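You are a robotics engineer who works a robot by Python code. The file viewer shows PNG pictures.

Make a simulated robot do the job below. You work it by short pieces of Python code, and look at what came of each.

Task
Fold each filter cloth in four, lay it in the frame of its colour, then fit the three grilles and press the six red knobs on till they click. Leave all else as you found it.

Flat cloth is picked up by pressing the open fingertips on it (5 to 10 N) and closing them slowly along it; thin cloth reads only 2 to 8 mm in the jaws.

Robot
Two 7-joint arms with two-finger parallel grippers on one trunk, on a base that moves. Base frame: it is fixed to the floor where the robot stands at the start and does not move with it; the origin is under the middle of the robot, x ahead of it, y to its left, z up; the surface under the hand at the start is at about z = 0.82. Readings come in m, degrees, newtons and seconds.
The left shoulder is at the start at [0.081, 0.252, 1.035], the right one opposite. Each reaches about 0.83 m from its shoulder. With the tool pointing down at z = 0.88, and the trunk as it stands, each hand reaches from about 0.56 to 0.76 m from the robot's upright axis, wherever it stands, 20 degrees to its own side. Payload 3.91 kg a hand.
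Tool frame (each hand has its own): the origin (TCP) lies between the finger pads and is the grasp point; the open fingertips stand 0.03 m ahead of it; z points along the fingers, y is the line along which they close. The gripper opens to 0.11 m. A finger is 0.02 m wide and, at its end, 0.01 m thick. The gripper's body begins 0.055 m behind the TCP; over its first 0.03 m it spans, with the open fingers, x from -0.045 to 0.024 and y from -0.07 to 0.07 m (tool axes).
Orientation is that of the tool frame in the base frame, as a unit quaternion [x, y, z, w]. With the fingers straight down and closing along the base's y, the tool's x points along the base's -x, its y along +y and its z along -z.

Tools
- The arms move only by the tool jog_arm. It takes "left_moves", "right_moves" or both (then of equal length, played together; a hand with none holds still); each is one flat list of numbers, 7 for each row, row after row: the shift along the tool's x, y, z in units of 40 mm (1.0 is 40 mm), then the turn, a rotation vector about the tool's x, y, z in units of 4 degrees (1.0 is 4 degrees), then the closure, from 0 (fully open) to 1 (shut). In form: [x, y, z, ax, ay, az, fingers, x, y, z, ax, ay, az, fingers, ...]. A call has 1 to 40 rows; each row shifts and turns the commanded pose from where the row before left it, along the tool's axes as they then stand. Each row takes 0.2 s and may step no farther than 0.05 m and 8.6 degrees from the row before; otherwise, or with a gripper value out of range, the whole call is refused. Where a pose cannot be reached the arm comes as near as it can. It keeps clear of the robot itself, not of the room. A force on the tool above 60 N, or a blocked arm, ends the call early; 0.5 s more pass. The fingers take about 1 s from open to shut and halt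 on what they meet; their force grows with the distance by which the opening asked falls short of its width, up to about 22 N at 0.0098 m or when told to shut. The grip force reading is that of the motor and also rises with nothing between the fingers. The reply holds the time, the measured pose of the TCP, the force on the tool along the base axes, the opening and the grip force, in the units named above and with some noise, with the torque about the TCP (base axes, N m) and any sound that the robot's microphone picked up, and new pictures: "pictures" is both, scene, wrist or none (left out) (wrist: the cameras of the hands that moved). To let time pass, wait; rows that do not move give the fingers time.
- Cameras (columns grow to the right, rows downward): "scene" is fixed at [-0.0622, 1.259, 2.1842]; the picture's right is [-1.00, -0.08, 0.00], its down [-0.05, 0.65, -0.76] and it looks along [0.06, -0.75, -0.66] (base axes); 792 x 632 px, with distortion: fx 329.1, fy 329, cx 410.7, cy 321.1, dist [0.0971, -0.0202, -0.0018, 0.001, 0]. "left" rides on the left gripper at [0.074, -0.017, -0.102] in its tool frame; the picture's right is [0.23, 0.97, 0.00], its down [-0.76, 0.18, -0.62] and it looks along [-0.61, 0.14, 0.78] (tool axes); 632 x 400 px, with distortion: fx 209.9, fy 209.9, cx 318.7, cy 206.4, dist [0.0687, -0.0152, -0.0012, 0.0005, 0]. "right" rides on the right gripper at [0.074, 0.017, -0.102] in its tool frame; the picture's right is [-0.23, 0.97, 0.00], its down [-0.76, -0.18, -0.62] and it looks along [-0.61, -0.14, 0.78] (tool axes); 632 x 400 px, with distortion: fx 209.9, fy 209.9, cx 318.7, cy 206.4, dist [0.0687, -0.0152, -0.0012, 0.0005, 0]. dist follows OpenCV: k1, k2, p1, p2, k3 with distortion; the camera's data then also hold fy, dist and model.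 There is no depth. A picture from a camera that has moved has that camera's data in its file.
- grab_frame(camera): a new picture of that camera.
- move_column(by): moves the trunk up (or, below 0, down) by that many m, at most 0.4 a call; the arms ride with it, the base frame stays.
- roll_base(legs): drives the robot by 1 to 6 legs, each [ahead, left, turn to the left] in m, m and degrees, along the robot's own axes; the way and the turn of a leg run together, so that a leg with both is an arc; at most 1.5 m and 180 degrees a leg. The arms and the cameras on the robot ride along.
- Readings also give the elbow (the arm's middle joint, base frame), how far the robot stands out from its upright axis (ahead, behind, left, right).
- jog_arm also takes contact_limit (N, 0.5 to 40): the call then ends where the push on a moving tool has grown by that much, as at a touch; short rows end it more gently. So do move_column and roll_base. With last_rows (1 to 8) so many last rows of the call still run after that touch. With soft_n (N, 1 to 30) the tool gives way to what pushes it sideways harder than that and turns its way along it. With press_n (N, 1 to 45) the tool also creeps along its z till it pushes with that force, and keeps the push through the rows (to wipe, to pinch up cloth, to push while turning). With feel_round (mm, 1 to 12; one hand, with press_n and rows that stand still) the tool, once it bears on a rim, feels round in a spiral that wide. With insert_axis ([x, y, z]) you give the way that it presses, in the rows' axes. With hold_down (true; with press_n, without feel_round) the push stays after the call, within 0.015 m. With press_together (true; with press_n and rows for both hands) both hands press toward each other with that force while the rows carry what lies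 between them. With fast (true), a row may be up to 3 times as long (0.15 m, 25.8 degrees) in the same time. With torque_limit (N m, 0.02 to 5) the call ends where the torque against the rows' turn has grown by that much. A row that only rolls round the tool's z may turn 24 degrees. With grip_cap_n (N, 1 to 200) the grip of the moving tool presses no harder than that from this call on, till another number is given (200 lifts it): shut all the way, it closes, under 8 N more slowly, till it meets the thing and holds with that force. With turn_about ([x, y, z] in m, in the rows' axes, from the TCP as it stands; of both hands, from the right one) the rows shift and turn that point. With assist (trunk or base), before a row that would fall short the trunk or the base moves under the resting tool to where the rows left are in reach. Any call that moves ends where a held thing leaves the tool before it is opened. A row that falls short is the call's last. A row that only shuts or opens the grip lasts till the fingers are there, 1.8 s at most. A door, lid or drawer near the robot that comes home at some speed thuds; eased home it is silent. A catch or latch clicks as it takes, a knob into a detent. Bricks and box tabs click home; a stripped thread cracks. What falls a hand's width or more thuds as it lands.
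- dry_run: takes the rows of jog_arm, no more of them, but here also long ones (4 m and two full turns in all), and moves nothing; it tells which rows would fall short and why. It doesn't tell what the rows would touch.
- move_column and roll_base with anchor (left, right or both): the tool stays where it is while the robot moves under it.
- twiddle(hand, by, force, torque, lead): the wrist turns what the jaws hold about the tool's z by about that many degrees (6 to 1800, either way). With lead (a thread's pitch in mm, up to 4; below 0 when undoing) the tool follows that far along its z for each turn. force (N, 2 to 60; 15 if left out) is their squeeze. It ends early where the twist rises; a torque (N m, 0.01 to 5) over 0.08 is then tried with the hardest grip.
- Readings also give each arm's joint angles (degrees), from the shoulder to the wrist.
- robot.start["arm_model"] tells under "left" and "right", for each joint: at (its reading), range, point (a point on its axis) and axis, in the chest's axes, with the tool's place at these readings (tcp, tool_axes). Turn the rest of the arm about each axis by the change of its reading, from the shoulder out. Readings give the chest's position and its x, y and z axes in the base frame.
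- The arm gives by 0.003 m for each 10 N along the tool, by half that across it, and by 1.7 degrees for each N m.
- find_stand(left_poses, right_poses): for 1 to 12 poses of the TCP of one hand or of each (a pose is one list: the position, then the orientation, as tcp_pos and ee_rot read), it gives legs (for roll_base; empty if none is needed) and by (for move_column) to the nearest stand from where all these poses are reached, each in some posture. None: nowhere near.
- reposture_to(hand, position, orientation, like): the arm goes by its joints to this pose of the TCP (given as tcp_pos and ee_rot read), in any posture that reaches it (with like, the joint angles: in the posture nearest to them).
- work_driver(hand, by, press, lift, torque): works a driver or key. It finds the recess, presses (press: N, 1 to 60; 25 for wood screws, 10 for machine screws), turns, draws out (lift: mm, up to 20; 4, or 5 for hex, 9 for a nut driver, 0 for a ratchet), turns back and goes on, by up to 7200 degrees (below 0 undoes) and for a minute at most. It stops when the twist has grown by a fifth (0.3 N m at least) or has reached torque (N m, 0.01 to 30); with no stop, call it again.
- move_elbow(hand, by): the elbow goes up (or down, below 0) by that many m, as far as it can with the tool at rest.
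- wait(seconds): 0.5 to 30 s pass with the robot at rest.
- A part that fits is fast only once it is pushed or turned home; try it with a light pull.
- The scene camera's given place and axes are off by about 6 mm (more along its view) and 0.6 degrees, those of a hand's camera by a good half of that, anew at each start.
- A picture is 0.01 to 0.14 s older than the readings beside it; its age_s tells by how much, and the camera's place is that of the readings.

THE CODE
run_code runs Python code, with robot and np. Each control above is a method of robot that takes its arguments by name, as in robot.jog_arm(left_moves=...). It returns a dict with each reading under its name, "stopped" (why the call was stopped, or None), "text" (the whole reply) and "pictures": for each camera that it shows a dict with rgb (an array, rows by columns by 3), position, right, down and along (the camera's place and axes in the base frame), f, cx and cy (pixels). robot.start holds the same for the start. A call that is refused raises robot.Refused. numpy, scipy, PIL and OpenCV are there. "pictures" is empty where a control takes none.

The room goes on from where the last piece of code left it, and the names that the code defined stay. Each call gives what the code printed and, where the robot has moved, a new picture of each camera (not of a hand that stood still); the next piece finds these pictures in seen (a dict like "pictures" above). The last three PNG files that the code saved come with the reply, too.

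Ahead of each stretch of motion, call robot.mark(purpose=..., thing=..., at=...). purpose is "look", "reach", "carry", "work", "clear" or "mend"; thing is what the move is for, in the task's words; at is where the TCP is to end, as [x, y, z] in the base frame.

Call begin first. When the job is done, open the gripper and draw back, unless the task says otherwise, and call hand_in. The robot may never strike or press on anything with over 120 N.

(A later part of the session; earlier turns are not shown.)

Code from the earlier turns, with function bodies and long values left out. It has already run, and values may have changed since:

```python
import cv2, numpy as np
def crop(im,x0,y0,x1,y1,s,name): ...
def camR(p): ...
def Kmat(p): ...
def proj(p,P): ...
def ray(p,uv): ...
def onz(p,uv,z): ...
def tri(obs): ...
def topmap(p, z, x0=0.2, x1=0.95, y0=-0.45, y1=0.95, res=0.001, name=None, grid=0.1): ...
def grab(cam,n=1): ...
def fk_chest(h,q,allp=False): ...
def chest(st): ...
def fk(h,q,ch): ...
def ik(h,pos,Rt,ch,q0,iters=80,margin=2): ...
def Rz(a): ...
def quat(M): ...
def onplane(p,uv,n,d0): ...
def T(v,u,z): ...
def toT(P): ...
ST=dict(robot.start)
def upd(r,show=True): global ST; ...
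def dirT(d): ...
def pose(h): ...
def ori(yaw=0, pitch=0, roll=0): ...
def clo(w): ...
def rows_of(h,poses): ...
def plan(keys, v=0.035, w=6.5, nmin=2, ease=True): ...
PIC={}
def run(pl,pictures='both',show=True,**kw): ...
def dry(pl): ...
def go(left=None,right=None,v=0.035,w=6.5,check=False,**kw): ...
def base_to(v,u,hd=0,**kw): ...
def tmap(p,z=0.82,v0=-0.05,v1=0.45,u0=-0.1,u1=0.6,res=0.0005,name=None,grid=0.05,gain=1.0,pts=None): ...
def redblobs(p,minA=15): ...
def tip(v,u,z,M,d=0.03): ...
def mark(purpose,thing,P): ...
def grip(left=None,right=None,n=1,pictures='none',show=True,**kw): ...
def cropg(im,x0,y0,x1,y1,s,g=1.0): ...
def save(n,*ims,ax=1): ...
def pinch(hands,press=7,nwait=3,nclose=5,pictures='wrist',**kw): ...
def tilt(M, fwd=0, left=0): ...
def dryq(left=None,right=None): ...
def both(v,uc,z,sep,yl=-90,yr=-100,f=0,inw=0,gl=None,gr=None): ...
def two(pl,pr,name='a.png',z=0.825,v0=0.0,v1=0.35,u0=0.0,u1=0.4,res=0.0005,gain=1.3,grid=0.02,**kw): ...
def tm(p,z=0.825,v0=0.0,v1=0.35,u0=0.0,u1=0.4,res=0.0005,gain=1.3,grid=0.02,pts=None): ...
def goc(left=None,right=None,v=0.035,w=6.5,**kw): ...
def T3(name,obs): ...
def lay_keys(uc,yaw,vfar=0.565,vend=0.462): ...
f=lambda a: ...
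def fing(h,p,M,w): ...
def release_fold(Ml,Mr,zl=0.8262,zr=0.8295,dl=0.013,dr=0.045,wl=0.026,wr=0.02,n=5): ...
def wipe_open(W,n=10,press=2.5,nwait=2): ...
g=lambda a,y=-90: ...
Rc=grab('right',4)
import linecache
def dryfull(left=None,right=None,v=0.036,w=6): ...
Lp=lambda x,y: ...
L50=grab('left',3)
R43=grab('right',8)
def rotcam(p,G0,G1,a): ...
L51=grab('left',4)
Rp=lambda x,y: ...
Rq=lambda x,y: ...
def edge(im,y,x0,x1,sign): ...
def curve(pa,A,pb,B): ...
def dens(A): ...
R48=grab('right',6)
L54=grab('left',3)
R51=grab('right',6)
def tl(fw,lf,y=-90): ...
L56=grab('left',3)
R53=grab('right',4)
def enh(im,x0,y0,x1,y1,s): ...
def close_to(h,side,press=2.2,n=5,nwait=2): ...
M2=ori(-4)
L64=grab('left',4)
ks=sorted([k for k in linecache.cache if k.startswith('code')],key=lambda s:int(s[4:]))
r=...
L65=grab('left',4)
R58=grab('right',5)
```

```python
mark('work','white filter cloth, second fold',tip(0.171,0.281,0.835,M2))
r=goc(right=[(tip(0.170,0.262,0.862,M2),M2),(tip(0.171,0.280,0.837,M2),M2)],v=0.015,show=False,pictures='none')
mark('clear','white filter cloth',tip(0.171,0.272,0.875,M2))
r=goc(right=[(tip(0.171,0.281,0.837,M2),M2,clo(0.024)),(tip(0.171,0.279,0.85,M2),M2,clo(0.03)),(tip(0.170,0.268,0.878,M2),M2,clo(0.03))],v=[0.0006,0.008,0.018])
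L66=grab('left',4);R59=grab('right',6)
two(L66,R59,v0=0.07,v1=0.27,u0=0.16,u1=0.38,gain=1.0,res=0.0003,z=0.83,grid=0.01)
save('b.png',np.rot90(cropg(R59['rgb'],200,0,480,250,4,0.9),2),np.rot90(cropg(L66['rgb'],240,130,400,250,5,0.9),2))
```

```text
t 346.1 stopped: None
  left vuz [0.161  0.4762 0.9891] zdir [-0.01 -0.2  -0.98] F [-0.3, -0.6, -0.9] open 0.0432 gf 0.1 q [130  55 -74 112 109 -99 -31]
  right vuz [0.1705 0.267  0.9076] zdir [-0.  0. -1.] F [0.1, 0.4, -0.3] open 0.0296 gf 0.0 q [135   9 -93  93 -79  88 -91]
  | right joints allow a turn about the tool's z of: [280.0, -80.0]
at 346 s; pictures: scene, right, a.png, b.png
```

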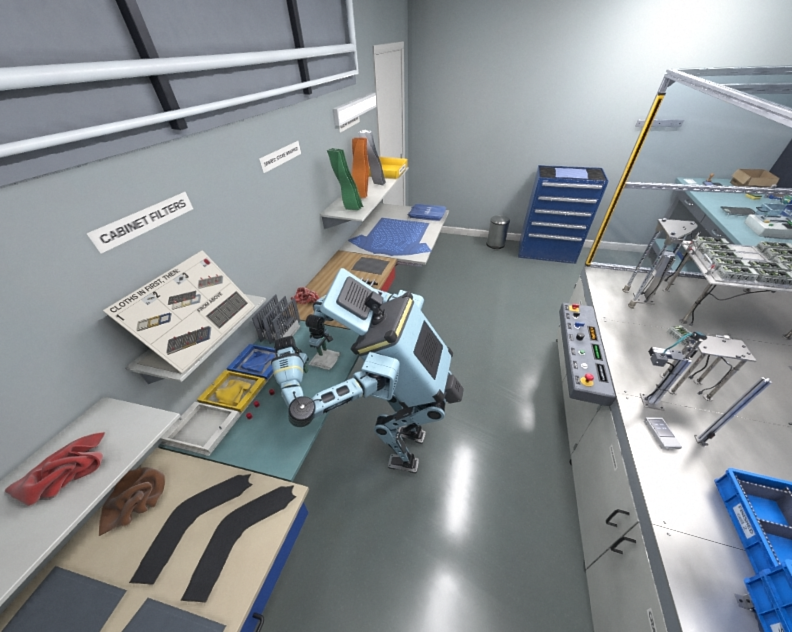

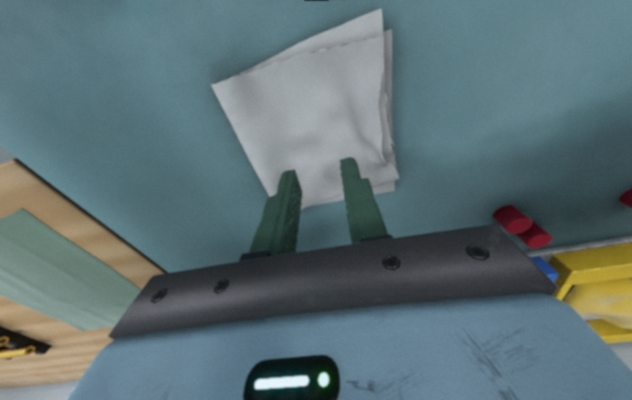

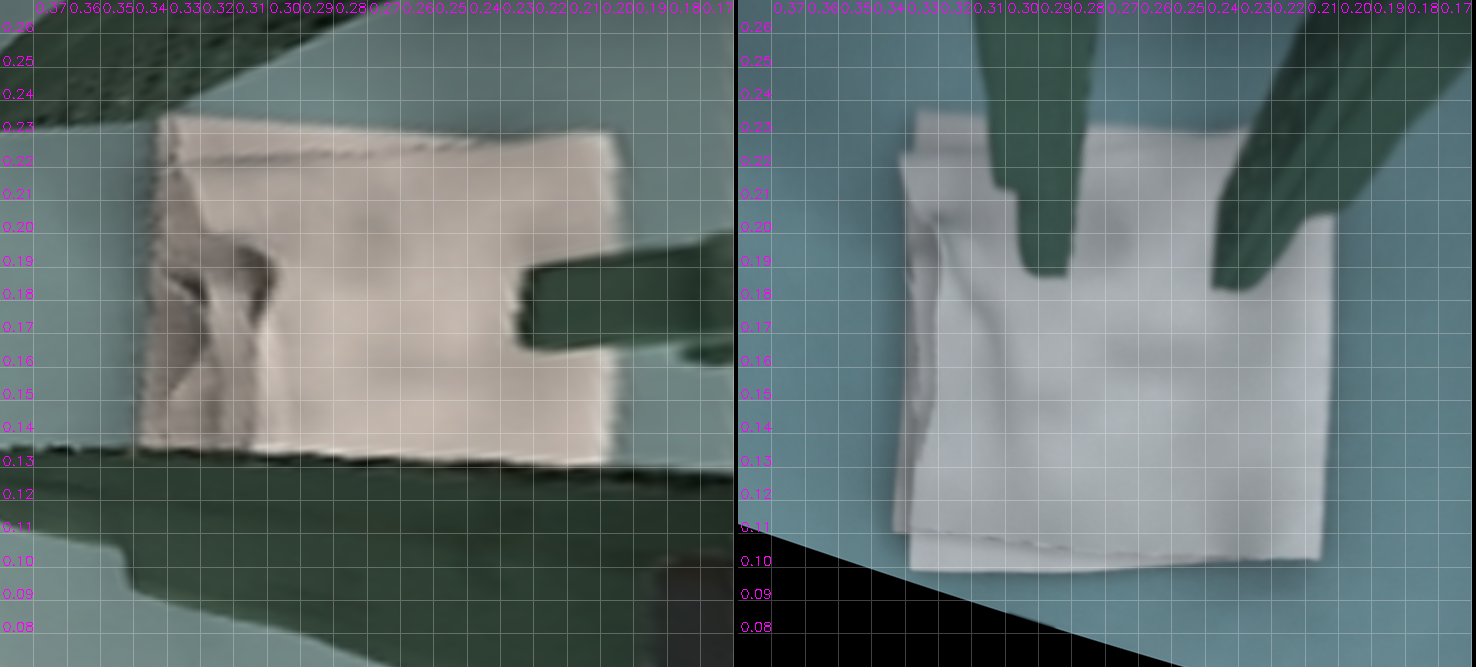

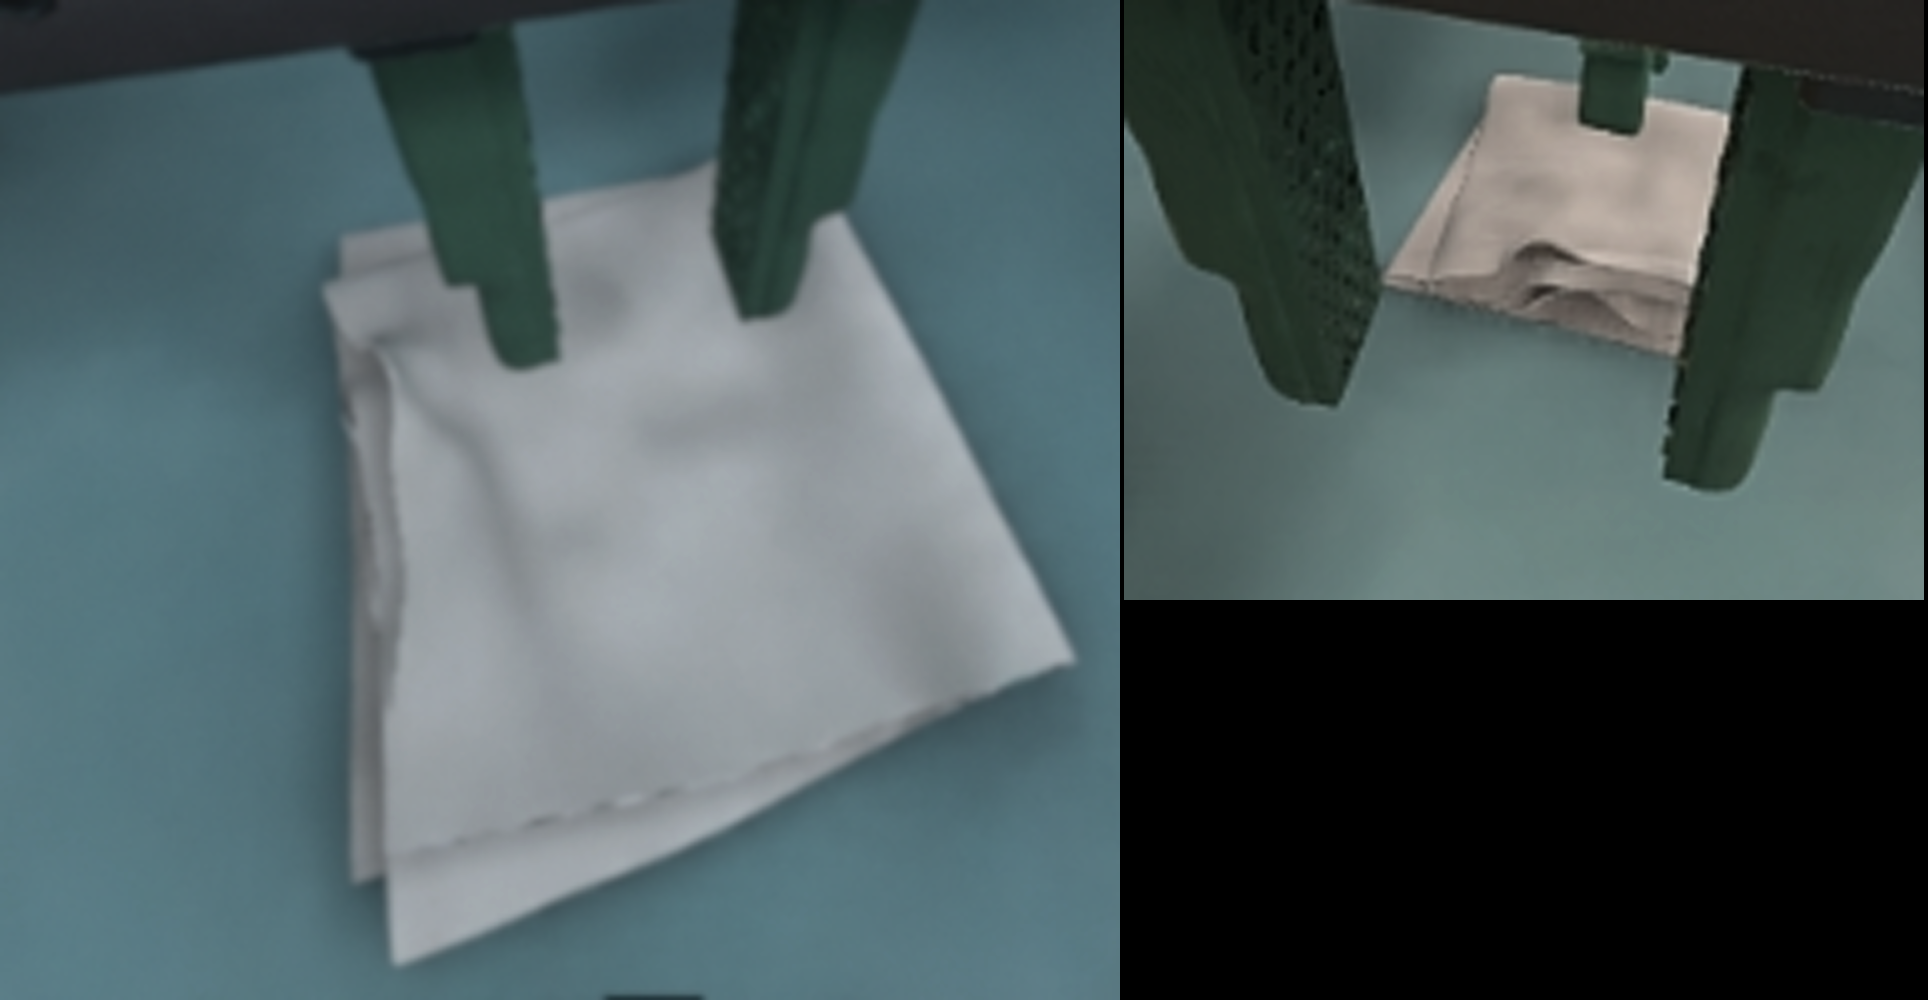

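```python
save('a.png',cropg(L50['rgb'],350,45,520,215,6,1.5),cropg(L54['rgb'],380,115,600,285,4,1.5))
save('b.png',cropg(L51['rgb'],300,45,470,200,6,1.5),cropg(L56['rgb'],390,180,632,350,4,1.5))
save('c.png',cropg(R51['rgb'],460,0,632,190,5,1.5),cropg(R53['rgb'],460,0,632,190,5,1.5))
for k in('L50','L51','L54','L56','R51','R53'): print(k,toT(globals()[k]['position']))
```

```text
L50 [0.2059 0.3981 1.2798]
L51 [0.2491 0.3163 1.3194]
L54 [0.1843 0.4027 1.2127]
L56 [0.1204 0.4081 0.9965]
R51 [0.217  0.1437 1.2431]
R53 [0.121  0.1494 1.0196]
at 346 s; pictures: a.png, b.png, c.png
```

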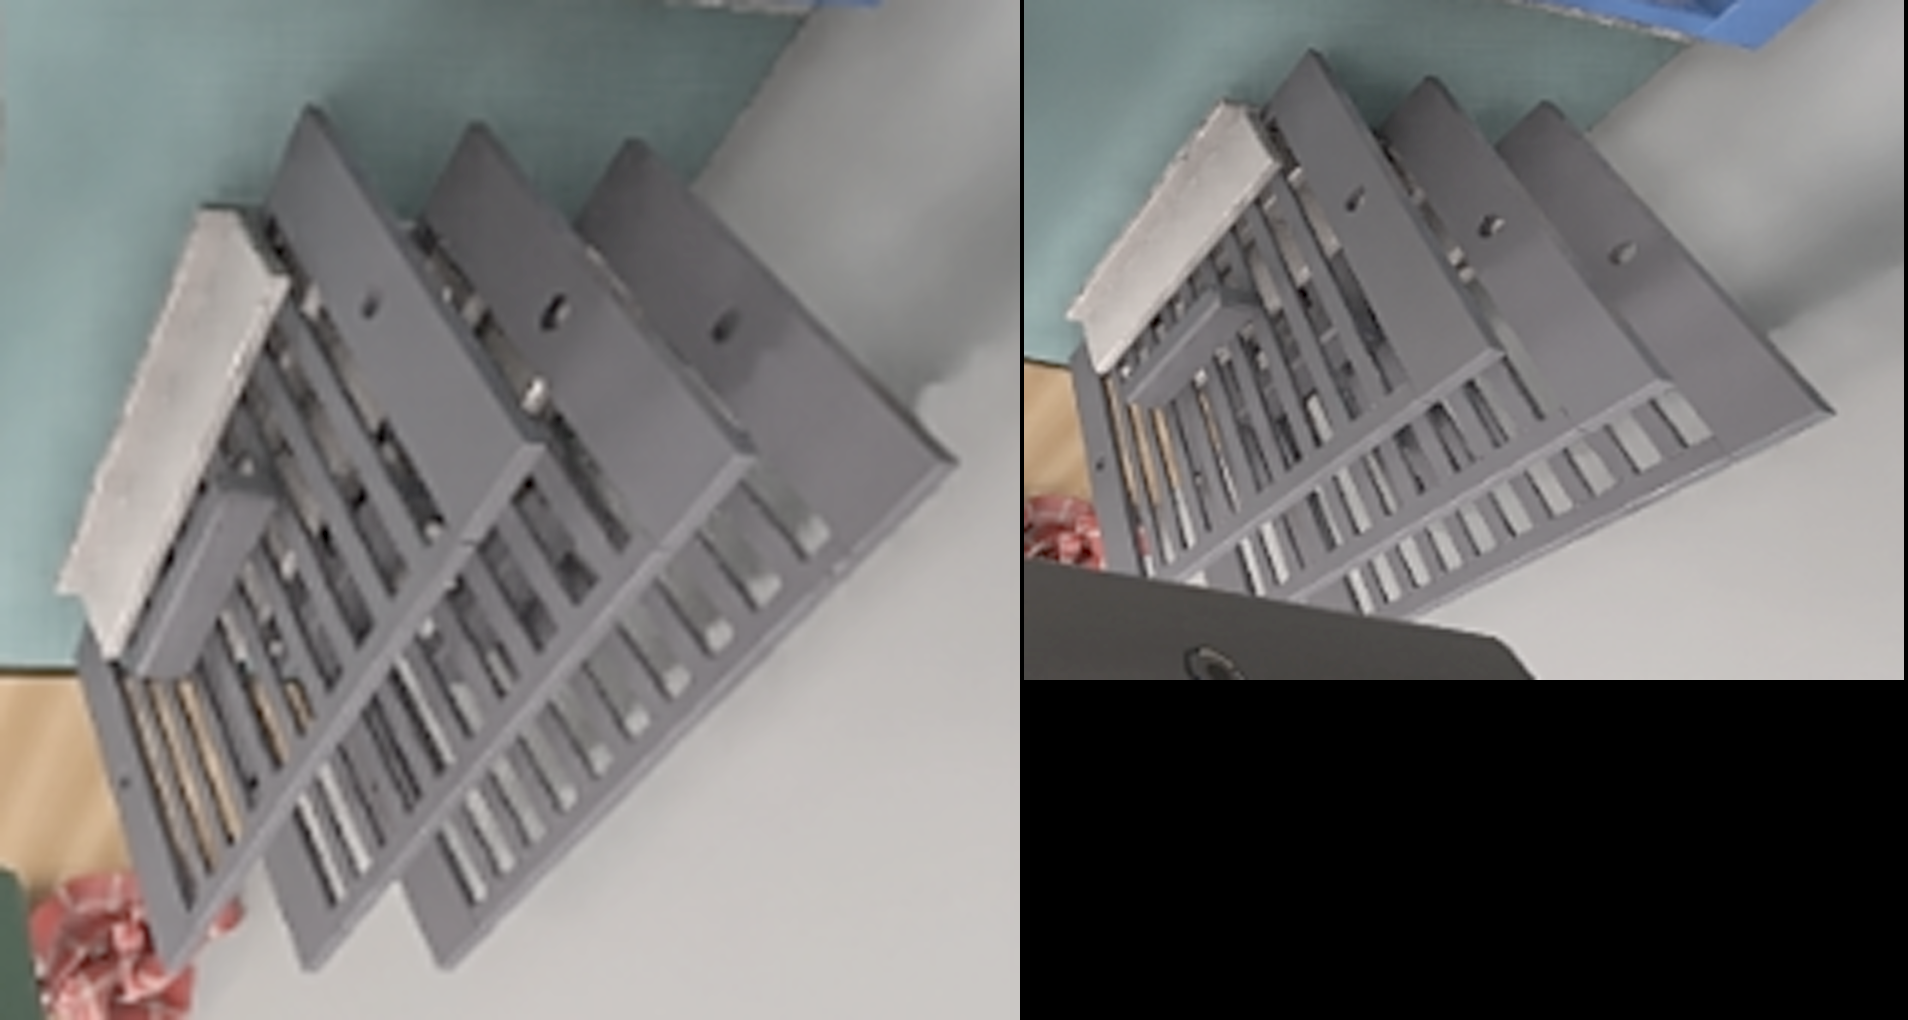

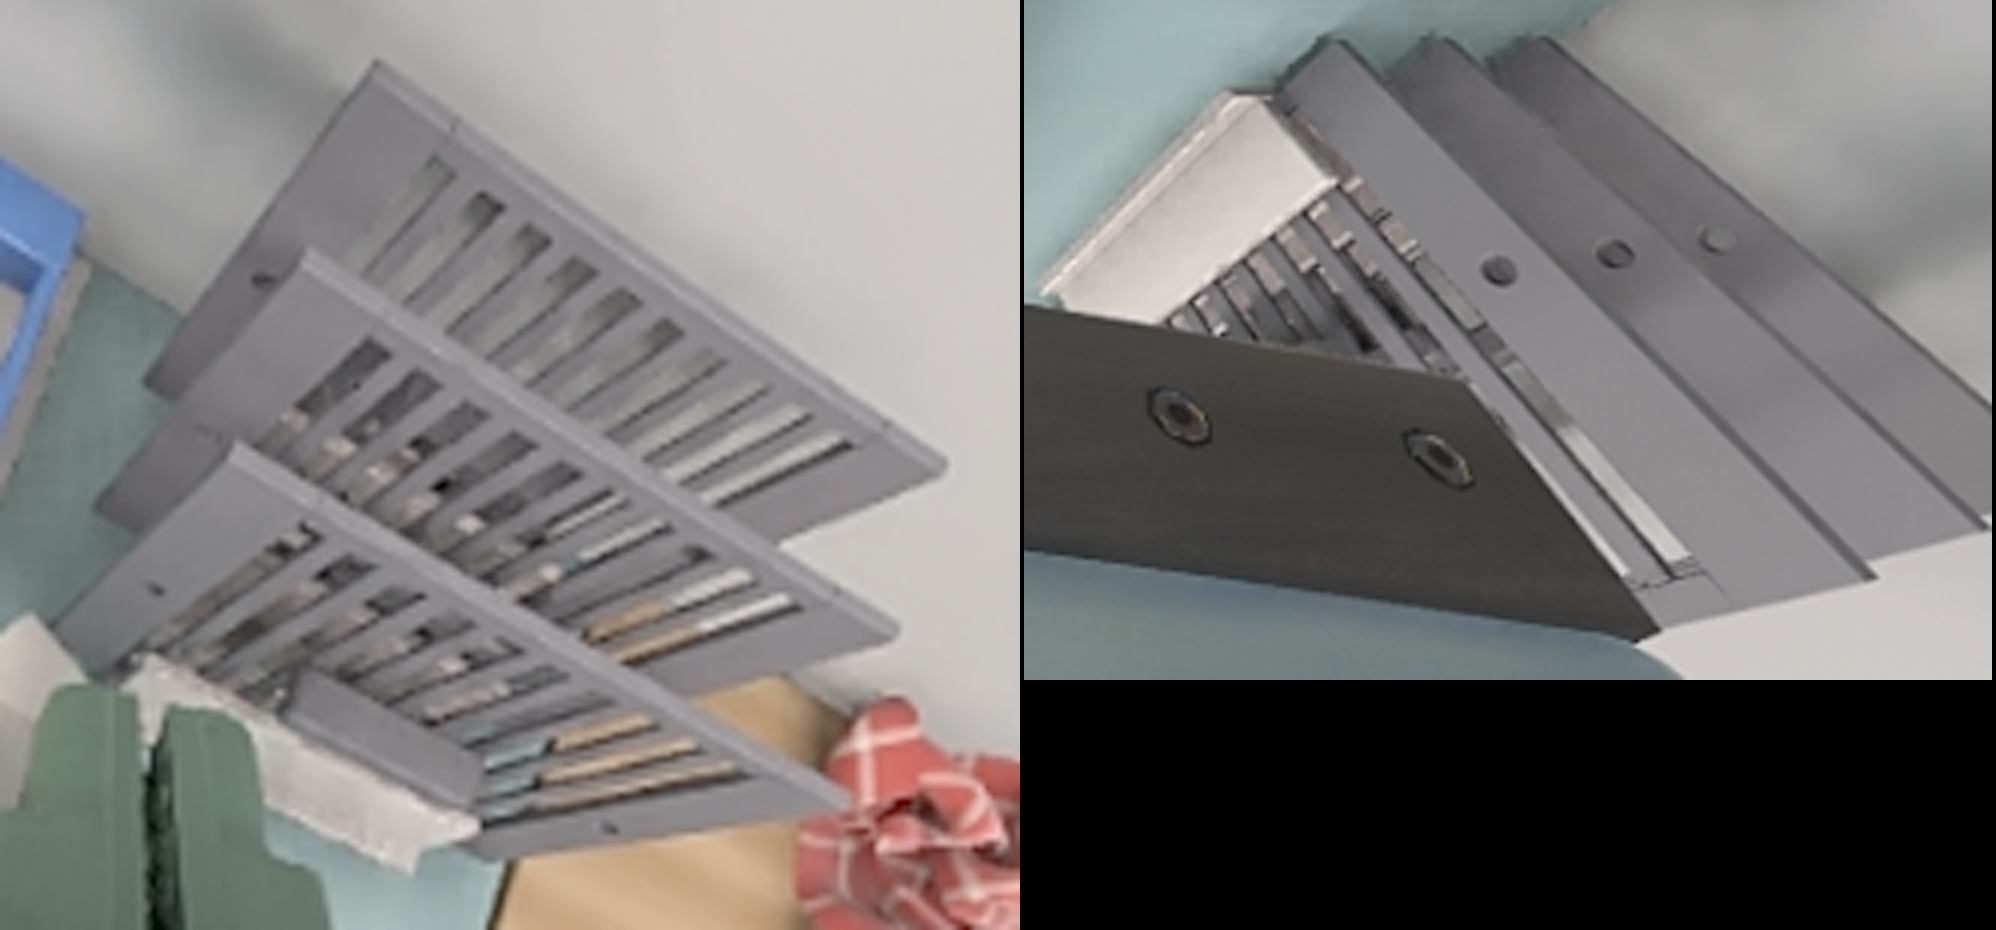

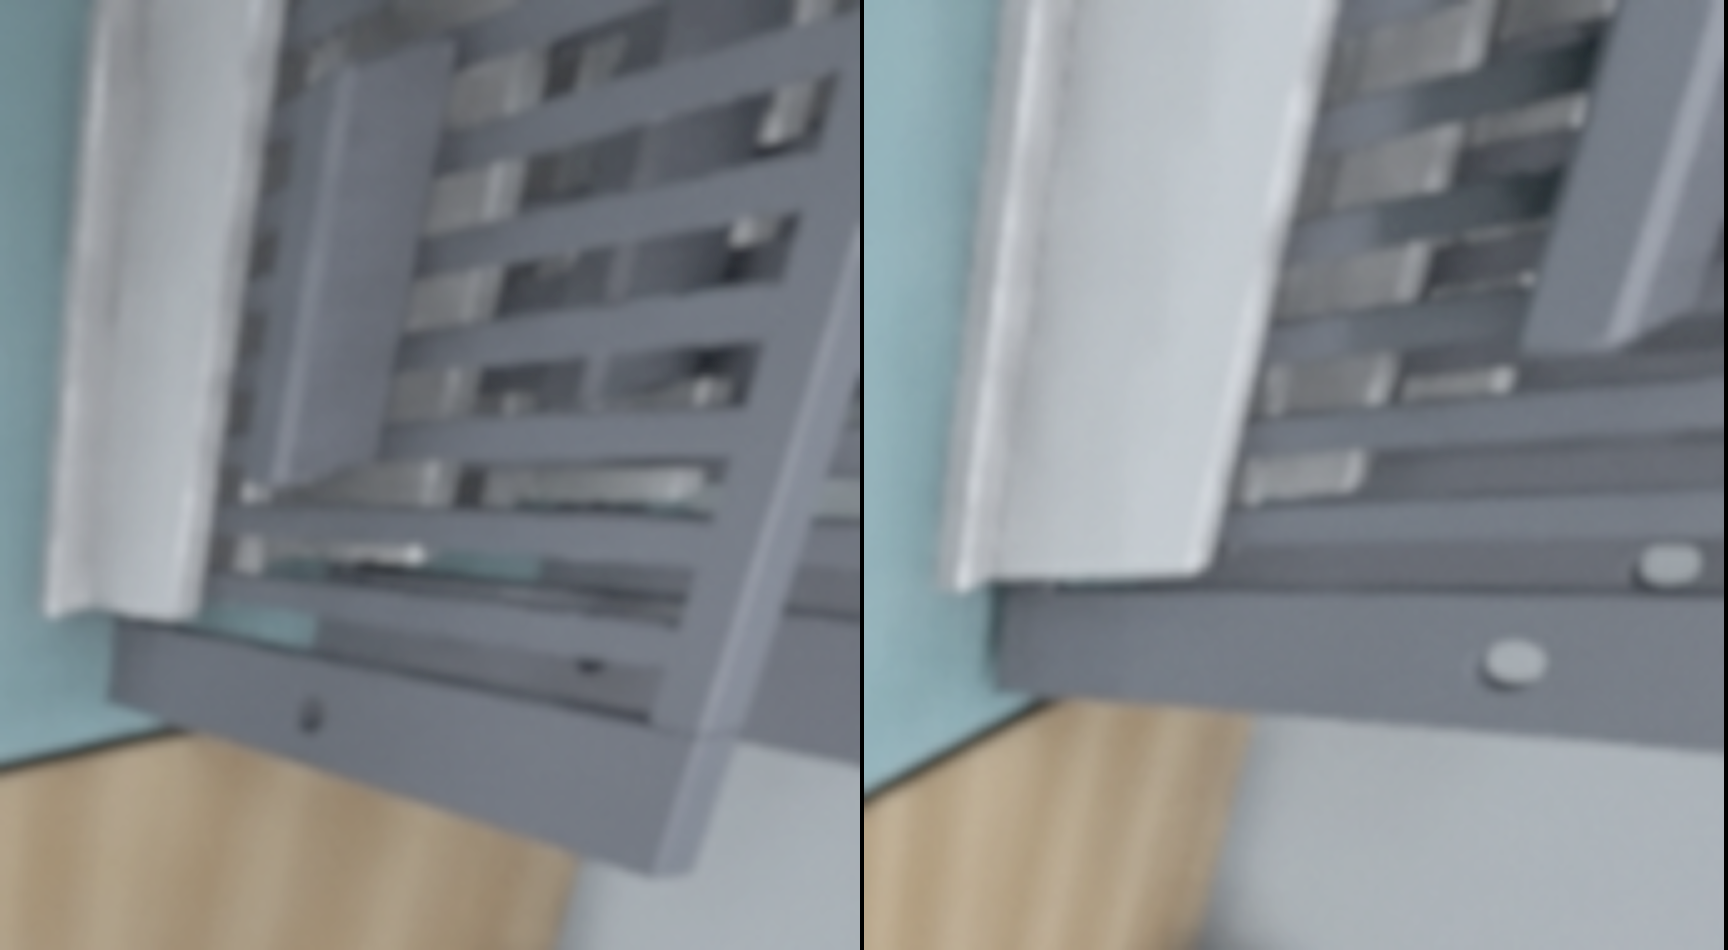

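```python
a50=lambda x,y:(L50,(350+(x+.5)/6-.5,45+(y+.5)/6-.5))
a54=lambda x,y:(L54,(380+(x-1024+.5)/4-.5,115+(y+.5)/4-.5))
a51=lambda x,y:(L51,(300+(x+.5)/6-.5,45+(y+.5)/6-.5))
a56=lambda x,y:(L56,(390+(x-1024+.5)/4-.5,180+(y+.5)/4-.5))
r51=lambda x,y:(R51,(460+(x+.5)/5-.5,(y+.5)/5-.5))
r53=lambda x,y:(R53,(460+(x-864+.5)/5-.5,(y+.5)/5-.5))
T3('g1 hole L',[a50(370,305),a54(1355,199),a51(156,589),a56(1499,270)])
T3('g2 hole L',[a50(555,314),a54(1491,225),a56(1616,253)])
T3('g3 hole L',[a50(724,326),a54(1624,253),a51(264,278),a56(1717,239)])
T3('g1 hole R',[a50(125,781),a54(1100,464),a51(609,828)])
T3('g1 hole R (right cam)',[r51(310,717),r53(1514,664)])
T3('g1 top L front',[a50(528,442),a54(1487,347),a51(230,455)])
T3('g1 top L back',[a50(546,447),a54(1503,354),a51(237,441),a56(1877,577)])
T3('g1 top R back',[a50(175,968),a51(852,798)])
T3('g1 bottom L',[a50(311,103),a54(1312,49),a56(1333,38)])
T3('g2 bottom L',[a50(477,123),a54(1431,76),a56(1440,36),a51(94,508)])
T3('g3 bottom L',[a50(635,139),a54(1546,100),a56(1541,36),a51(144,382)])
T3('g2 top L back',[a50(756,456),a54(1674,385),a51(308,247)])
T3('g3 top L back',[a50(959,461),a54(1837,411),a51(378,60)])
T3('g2 top R back',[a50(314,974),a51(900,628)])
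T3('g3 top R back',[a50(449,971),a51(948,463)])
T3('rib top L front',[a50(222,478),a54(1219,290),a51(297,693)])
T3('rib top L back',[a50(276,490),a54(1262,298),a51(307,668)])
T3('rib top R front',[a50(135,668),a54(1125,397),a51(468,800)])
T3('rib top R back',[a50(188,676),a54(1165,403),a51(484,772)])
T3('rib top R front (r)',[r51(287,485),r53(1618,345)])
T3('rib bot R front (r)',[r51(243,480),r53(1522,350)])
T3('rack top L',[a50(287,278),a54(1279,163),a56(1335,182)])
T3('rack top R',[a50(110,658),a54(1100,372),a51(478,825)])
T3('rack top R (r)',[r51(195,615),r53(1205,572)])
T3('rack foot L',[a50(203,208),a54(1224,101),a56(1228,92)])
T3('rack foot R',[a50(58,590),a54(1068,318),a56(1040,292)])
```

```text
g1 hole L [0.4472 0.2292 0.926 ] [[np.float64(1.4), np.float64(-0.5)], [np.float64(-0.8), np.float64(0.8)], [np.float64(-1.8), np.float64(-1.5)], [np.float64(-4.6), np.float64(1.6)]]
g2 hole L [0.5052 0.2327 0.9275] [[np.float64(1.5), np.float64(-1.5)], [np.float64(0.3), np.float64(-0.3)], [np.float64(-2.5), np.float64(1.5)]]
g3 hole L [0.5662 0.2307 0.9267] [[np.float64(2.0), np.float64(-0.7)], [np.float64(-0.6), np.float64(0.0)], [np.float64(-1.2), np.float64(-0.7)], [np.float64(-4.0), np.float64(1.6)]]
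g1 hole R [0.4506 0.0211 0.92  ] [[np.float64(0.4), np.float64(0.3)], [np.float64(-0.9), np.float64(-0.1)], [np.float64(-0.4), np.float64(-0.5)]]
g1 hole R (right cam) [0.4514 0.03   0.9313] [[np.float64(-0.1), np.float64(0.3)], [np.float64(0.1), np.float64(-0.3)]]
g1 top L front [0.4469 0.2401 1.0137] [[np.float64(0.2), np.float64(0.5)], [np.float64(-1.5), np.float64(-0.1)], [np.float64(-0.4), np.float64(-0.7)]]
g1 top L back [0.4478 0.2434 1.0195] [[np.float64(1.0), np.float64(-0.1)], [np.float64(-0.2), np.float64(0.0)], [np.float64(-1.6), np.float64(-1.6)], [np.float64(-5.9), np.float64(1.2)]]
g1 top R back [ 0.4616 -0.0103  0.9972] [[np.float64(-0.2), np.float64(0.0)], [np.float64(0.0), np.float64(-0.2)]]
g1 bottom L [0.453  0.2452 0.8329] [[np.float64(1.0), np.float64(-1.0)], [np.float64(0.1), np.float64(-0.4)], [np.float64(-1.4), np.float64(1.2)]]
g2 bottom L [0.5141 0.243  0.8316] [[np.float64(0.5), np.float64(-0.5)], [np.float64(-0.8), np.float64(0.2)], [np.float64(-2.9), np.float64(1.8)], [np.float64(-1.1), np.float64(-1.5)]]
g3 bottom L [0.5727 0.2435 0.8334] [[np.float64(0.6), np.float64(-0.6)], [np.float64(-0.5), np.float64(0.5)], [np.float64(-3.6), np.float64(1.8)], [np.float64(-1.4), np.float64(-1.6)]]
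g2 top L back [0.5088 0.2415 1.0175] [[np.float64(0.5), np.float64(0.4)], [np.float64(-2.6), np.float64(-0.1)], [np.float64(-0.6), np.float64(-1.1)]]
g3 top L back [0.5713 0.2411 1.0151] [[np.float64(0.6), np.float64(0.4)], [np.float64(-3.2), np.float64(-0.0)], [np.float64(-0.7), np.float64(-1.3)]]
g2 top R back [0.5127 0.0051 1.012 ] [[np.float64(0.0), np.float64(-0.0)], [np.float64(0.0), np.float64(0.0)]]
g3 top R back [0.5738 0.0057 1.0123] [[np.float64(0.1), np.float64(-0.0)], [np.float64(0.0), np.float64(0.0)]]
rib top L front [0.445  0.1547 0.9023] [[np.float64(2.3), np.float64(0.7)], [np.float64(-0.9), np.float64(-0.6)], [np.float64(-0.6), np.float64(1.3)]]
rib top L back [0.4541 0.1618 0.9159] [[np.float64(0.9), np.float64(-0.2)], [np.float64(-2.9), np.float64(0.7)], [np.float64(-0.7), np.float64(-1.3)]]
rib top R front [0.4342 0.0811 0.9168] [[np.float64(1.0), np.float64(0.4)], [np.float64(-0.8), np.float64(-0.3)], [np.float64(-0.4), np.float64(0.3)]]
rib top R back [0.4491 0.0854 0.924 ] [[np.float64(-0.4), np.float64(-0.1)], [np.float64(-2.5), np.float64(0.8)], [np.float64(-0.7), np.float64(-2.5)]]
rib top R front (r) [0.4341 0.0898 0.9345] [[np.float64(-0.2), np.float64(0.7)], [np.float64(0.3), np.float64(-0.9)]]
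rib bot R front (r) [0.4312 0.0915 0.9244] [[np.float64(-0.2), np.float64(0.9)], [np.float64(0.4), np.float64(-1.2)]]
rack top L [0.4459 0.2123 0.8767] [[np.float64(0.8), np.float64(-0.6)], [np.float64(0.2), np.float64(-0.4)], [np.float64(-1.3), np.float64(1.0)]]
rack top R [0.4511 0.0425 0.8652] [[np.float64(0.6), np.float64(0.1)], [np.float64(-0.8), np.float64(0.0)], [np.float64(-0.2), np.float64(-0.1)]]
rack top R (r) [0.4551 0.049  0.8782] [[np.float64(-0.4), np.float64(1.1)], [np.float64(0.4), np.float64(-1.3)]]
rack foot L [0.4329 0.2112 0.8293] [[np.float64(1.3), np.float64(-1.0)], [np.float64(-0.4), np.float64(-0.4)], [np.float64(-1.3), np.float64(1.3)]]
rack foot R [0.4317 0.0548 0.8329] [[np.float64(1.1), np.float64(-0.5)], [np.float64(-0.0), np.float64(-0.4)], [np.float64(-1.2), np.float64(1.1)]]
at 346 s; pictures: none, as the robot has not moved
```

```python
p,M=pose('left'); Lx=grab('left',3)
def tool_pt(pic,p,M,uv,axis,val):
    o=M.T@(pic['position']-p); d=M.T@ray(pic,uv)[0]; t=(val-o[axis])/d[axis]; return np.round(o+d*t,4)
for uv in[(148,218),(500,272),(83,288),(548,338),(110,290),(520,337)]:
    print(uv,tool_pt(Lx,p,M,uv,0,0.024),tool_pt(Lx,p,M,uv,2,-0.055))
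Mr=tilt(ori(-90),0,72); pr=T(0.1808,0.0915,1.0048)
for uv in[(230.5,210),(289,210),(231,219),(289,219),(232,229),(289,226),(233,199),(288,199)]:
    print('R',uv,tool_pt(L50,pr,Mr,uv,0,0.024))
save('a.png',cropg(L50['rgb'],220,150,310,245,10,1.3),cropg(Rc['rgb'],520,190,632,300,8,1.3))
```

```text
(148, 218) [ 0.024  -0.0545 -0.055 ] [ 0.024  -0.0545 -0.055 ]
(500, 272) [ 0.024   0.0611 -0.0544] [ 0.0247  0.0601 -0.055 ]
(83, 288) [ 0.024  -0.0539 -0.076 ] [-0.0189 -0.0853 -0.055 ]
(548, 338) [ 0.024   0.0595 -0.0754] [-0.0166  0.1207 -0.055 ]
(110, 290) [ 0.024  -0.0493 -0.0759] [-0.0187 -0.0766 -0.055 ]
(520, 337) [ 0.024   0.0502 -0.0761] [-0.0194  0.1077 -0.055 ]
R (230.5, 210) [ 0.024  -0.0579 -0.05  ]
R (289, 210) [ 0.024   0.0498 -0.0528]
R (231, 219) [ 0.024  -0.0598 -0.0719]
R (289, 219) [ 0.024   0.0503 -0.0762]
R (232, 229) [ 0.024  -0.0613 -0.0979]
R (289, 226) [ 0.024   0.0507 -0.0956]
R (233, 199) [ 0.024  -0.0504 -0.0251]
R (288, 199) [ 0.024   0.0473 -0.0261]
at 346 s; pictures: a.png
```

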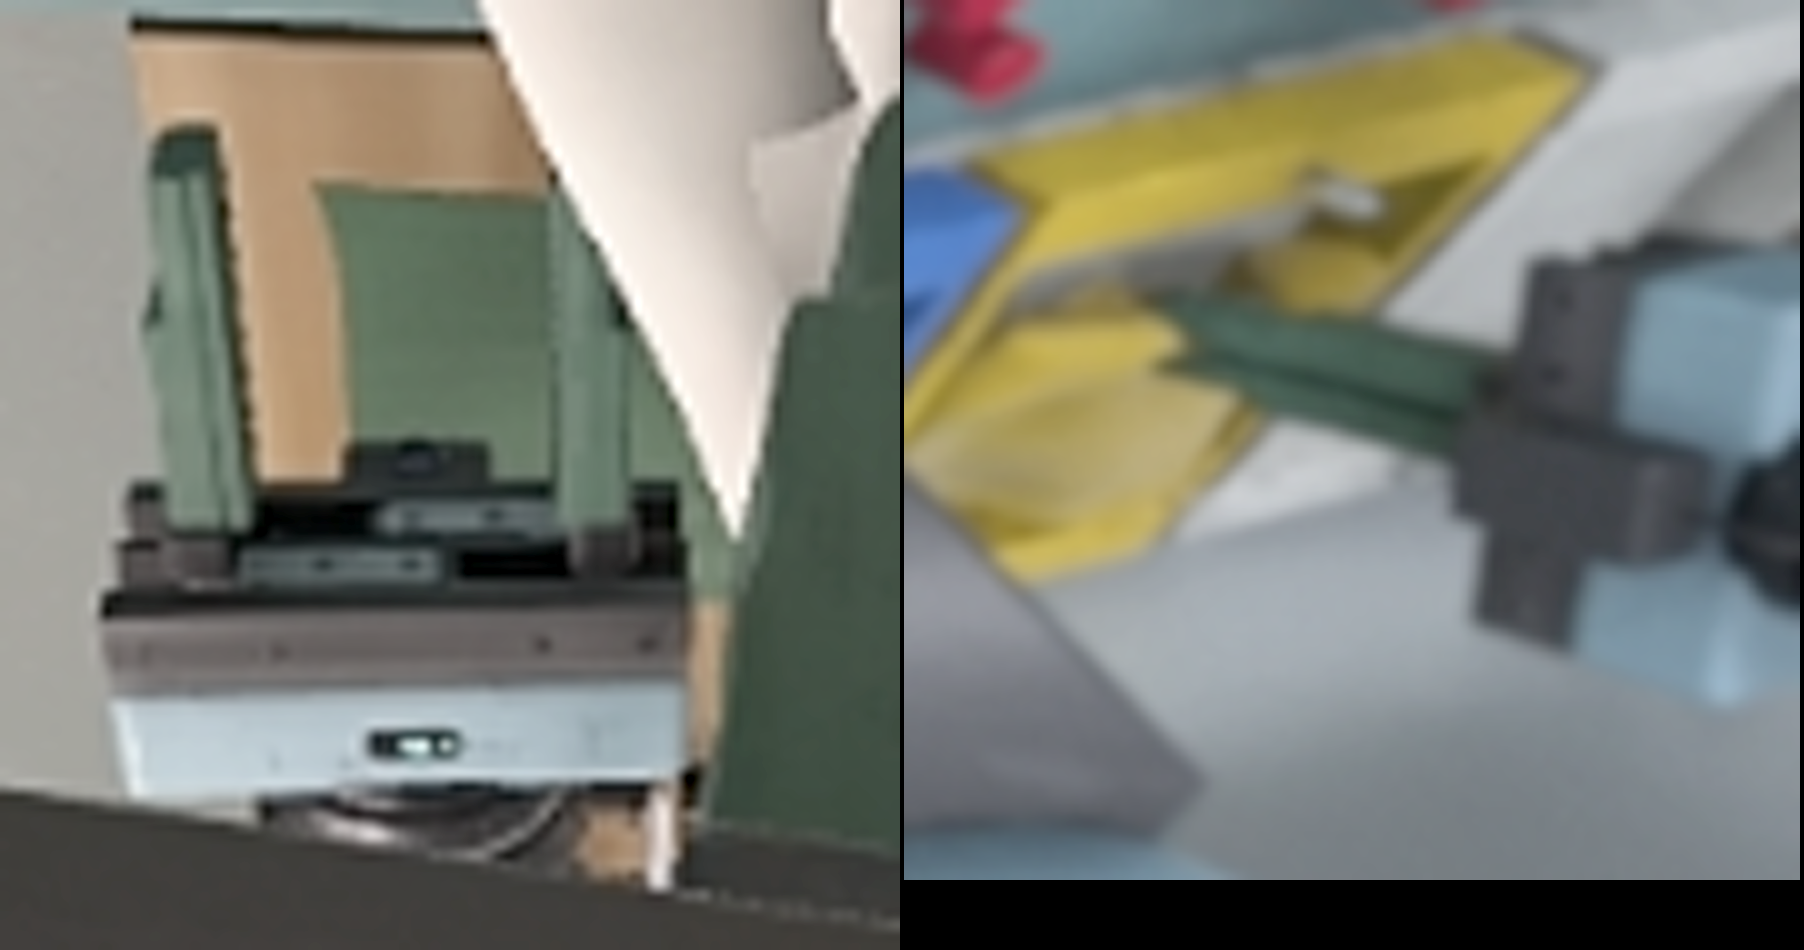

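```python
save('a.png',cropg(L64['rgb'],0,0,260,330,3,1.6),cropg(L54['rgb'],0,0,260,330,3,1.6))
save('b.png',cropg(R43['rgb'],0,0,300,400,2.5,1.4),cropg(R48['rgb'],0,0,300,400,2.5,1.4))
x,y,a=ST['robot x, y, heading']; print(toT([x,y,0]))
```

```text
[-0.3017  0.2279  0.    ]
at 346 s; pictures: a.png, b.png
```

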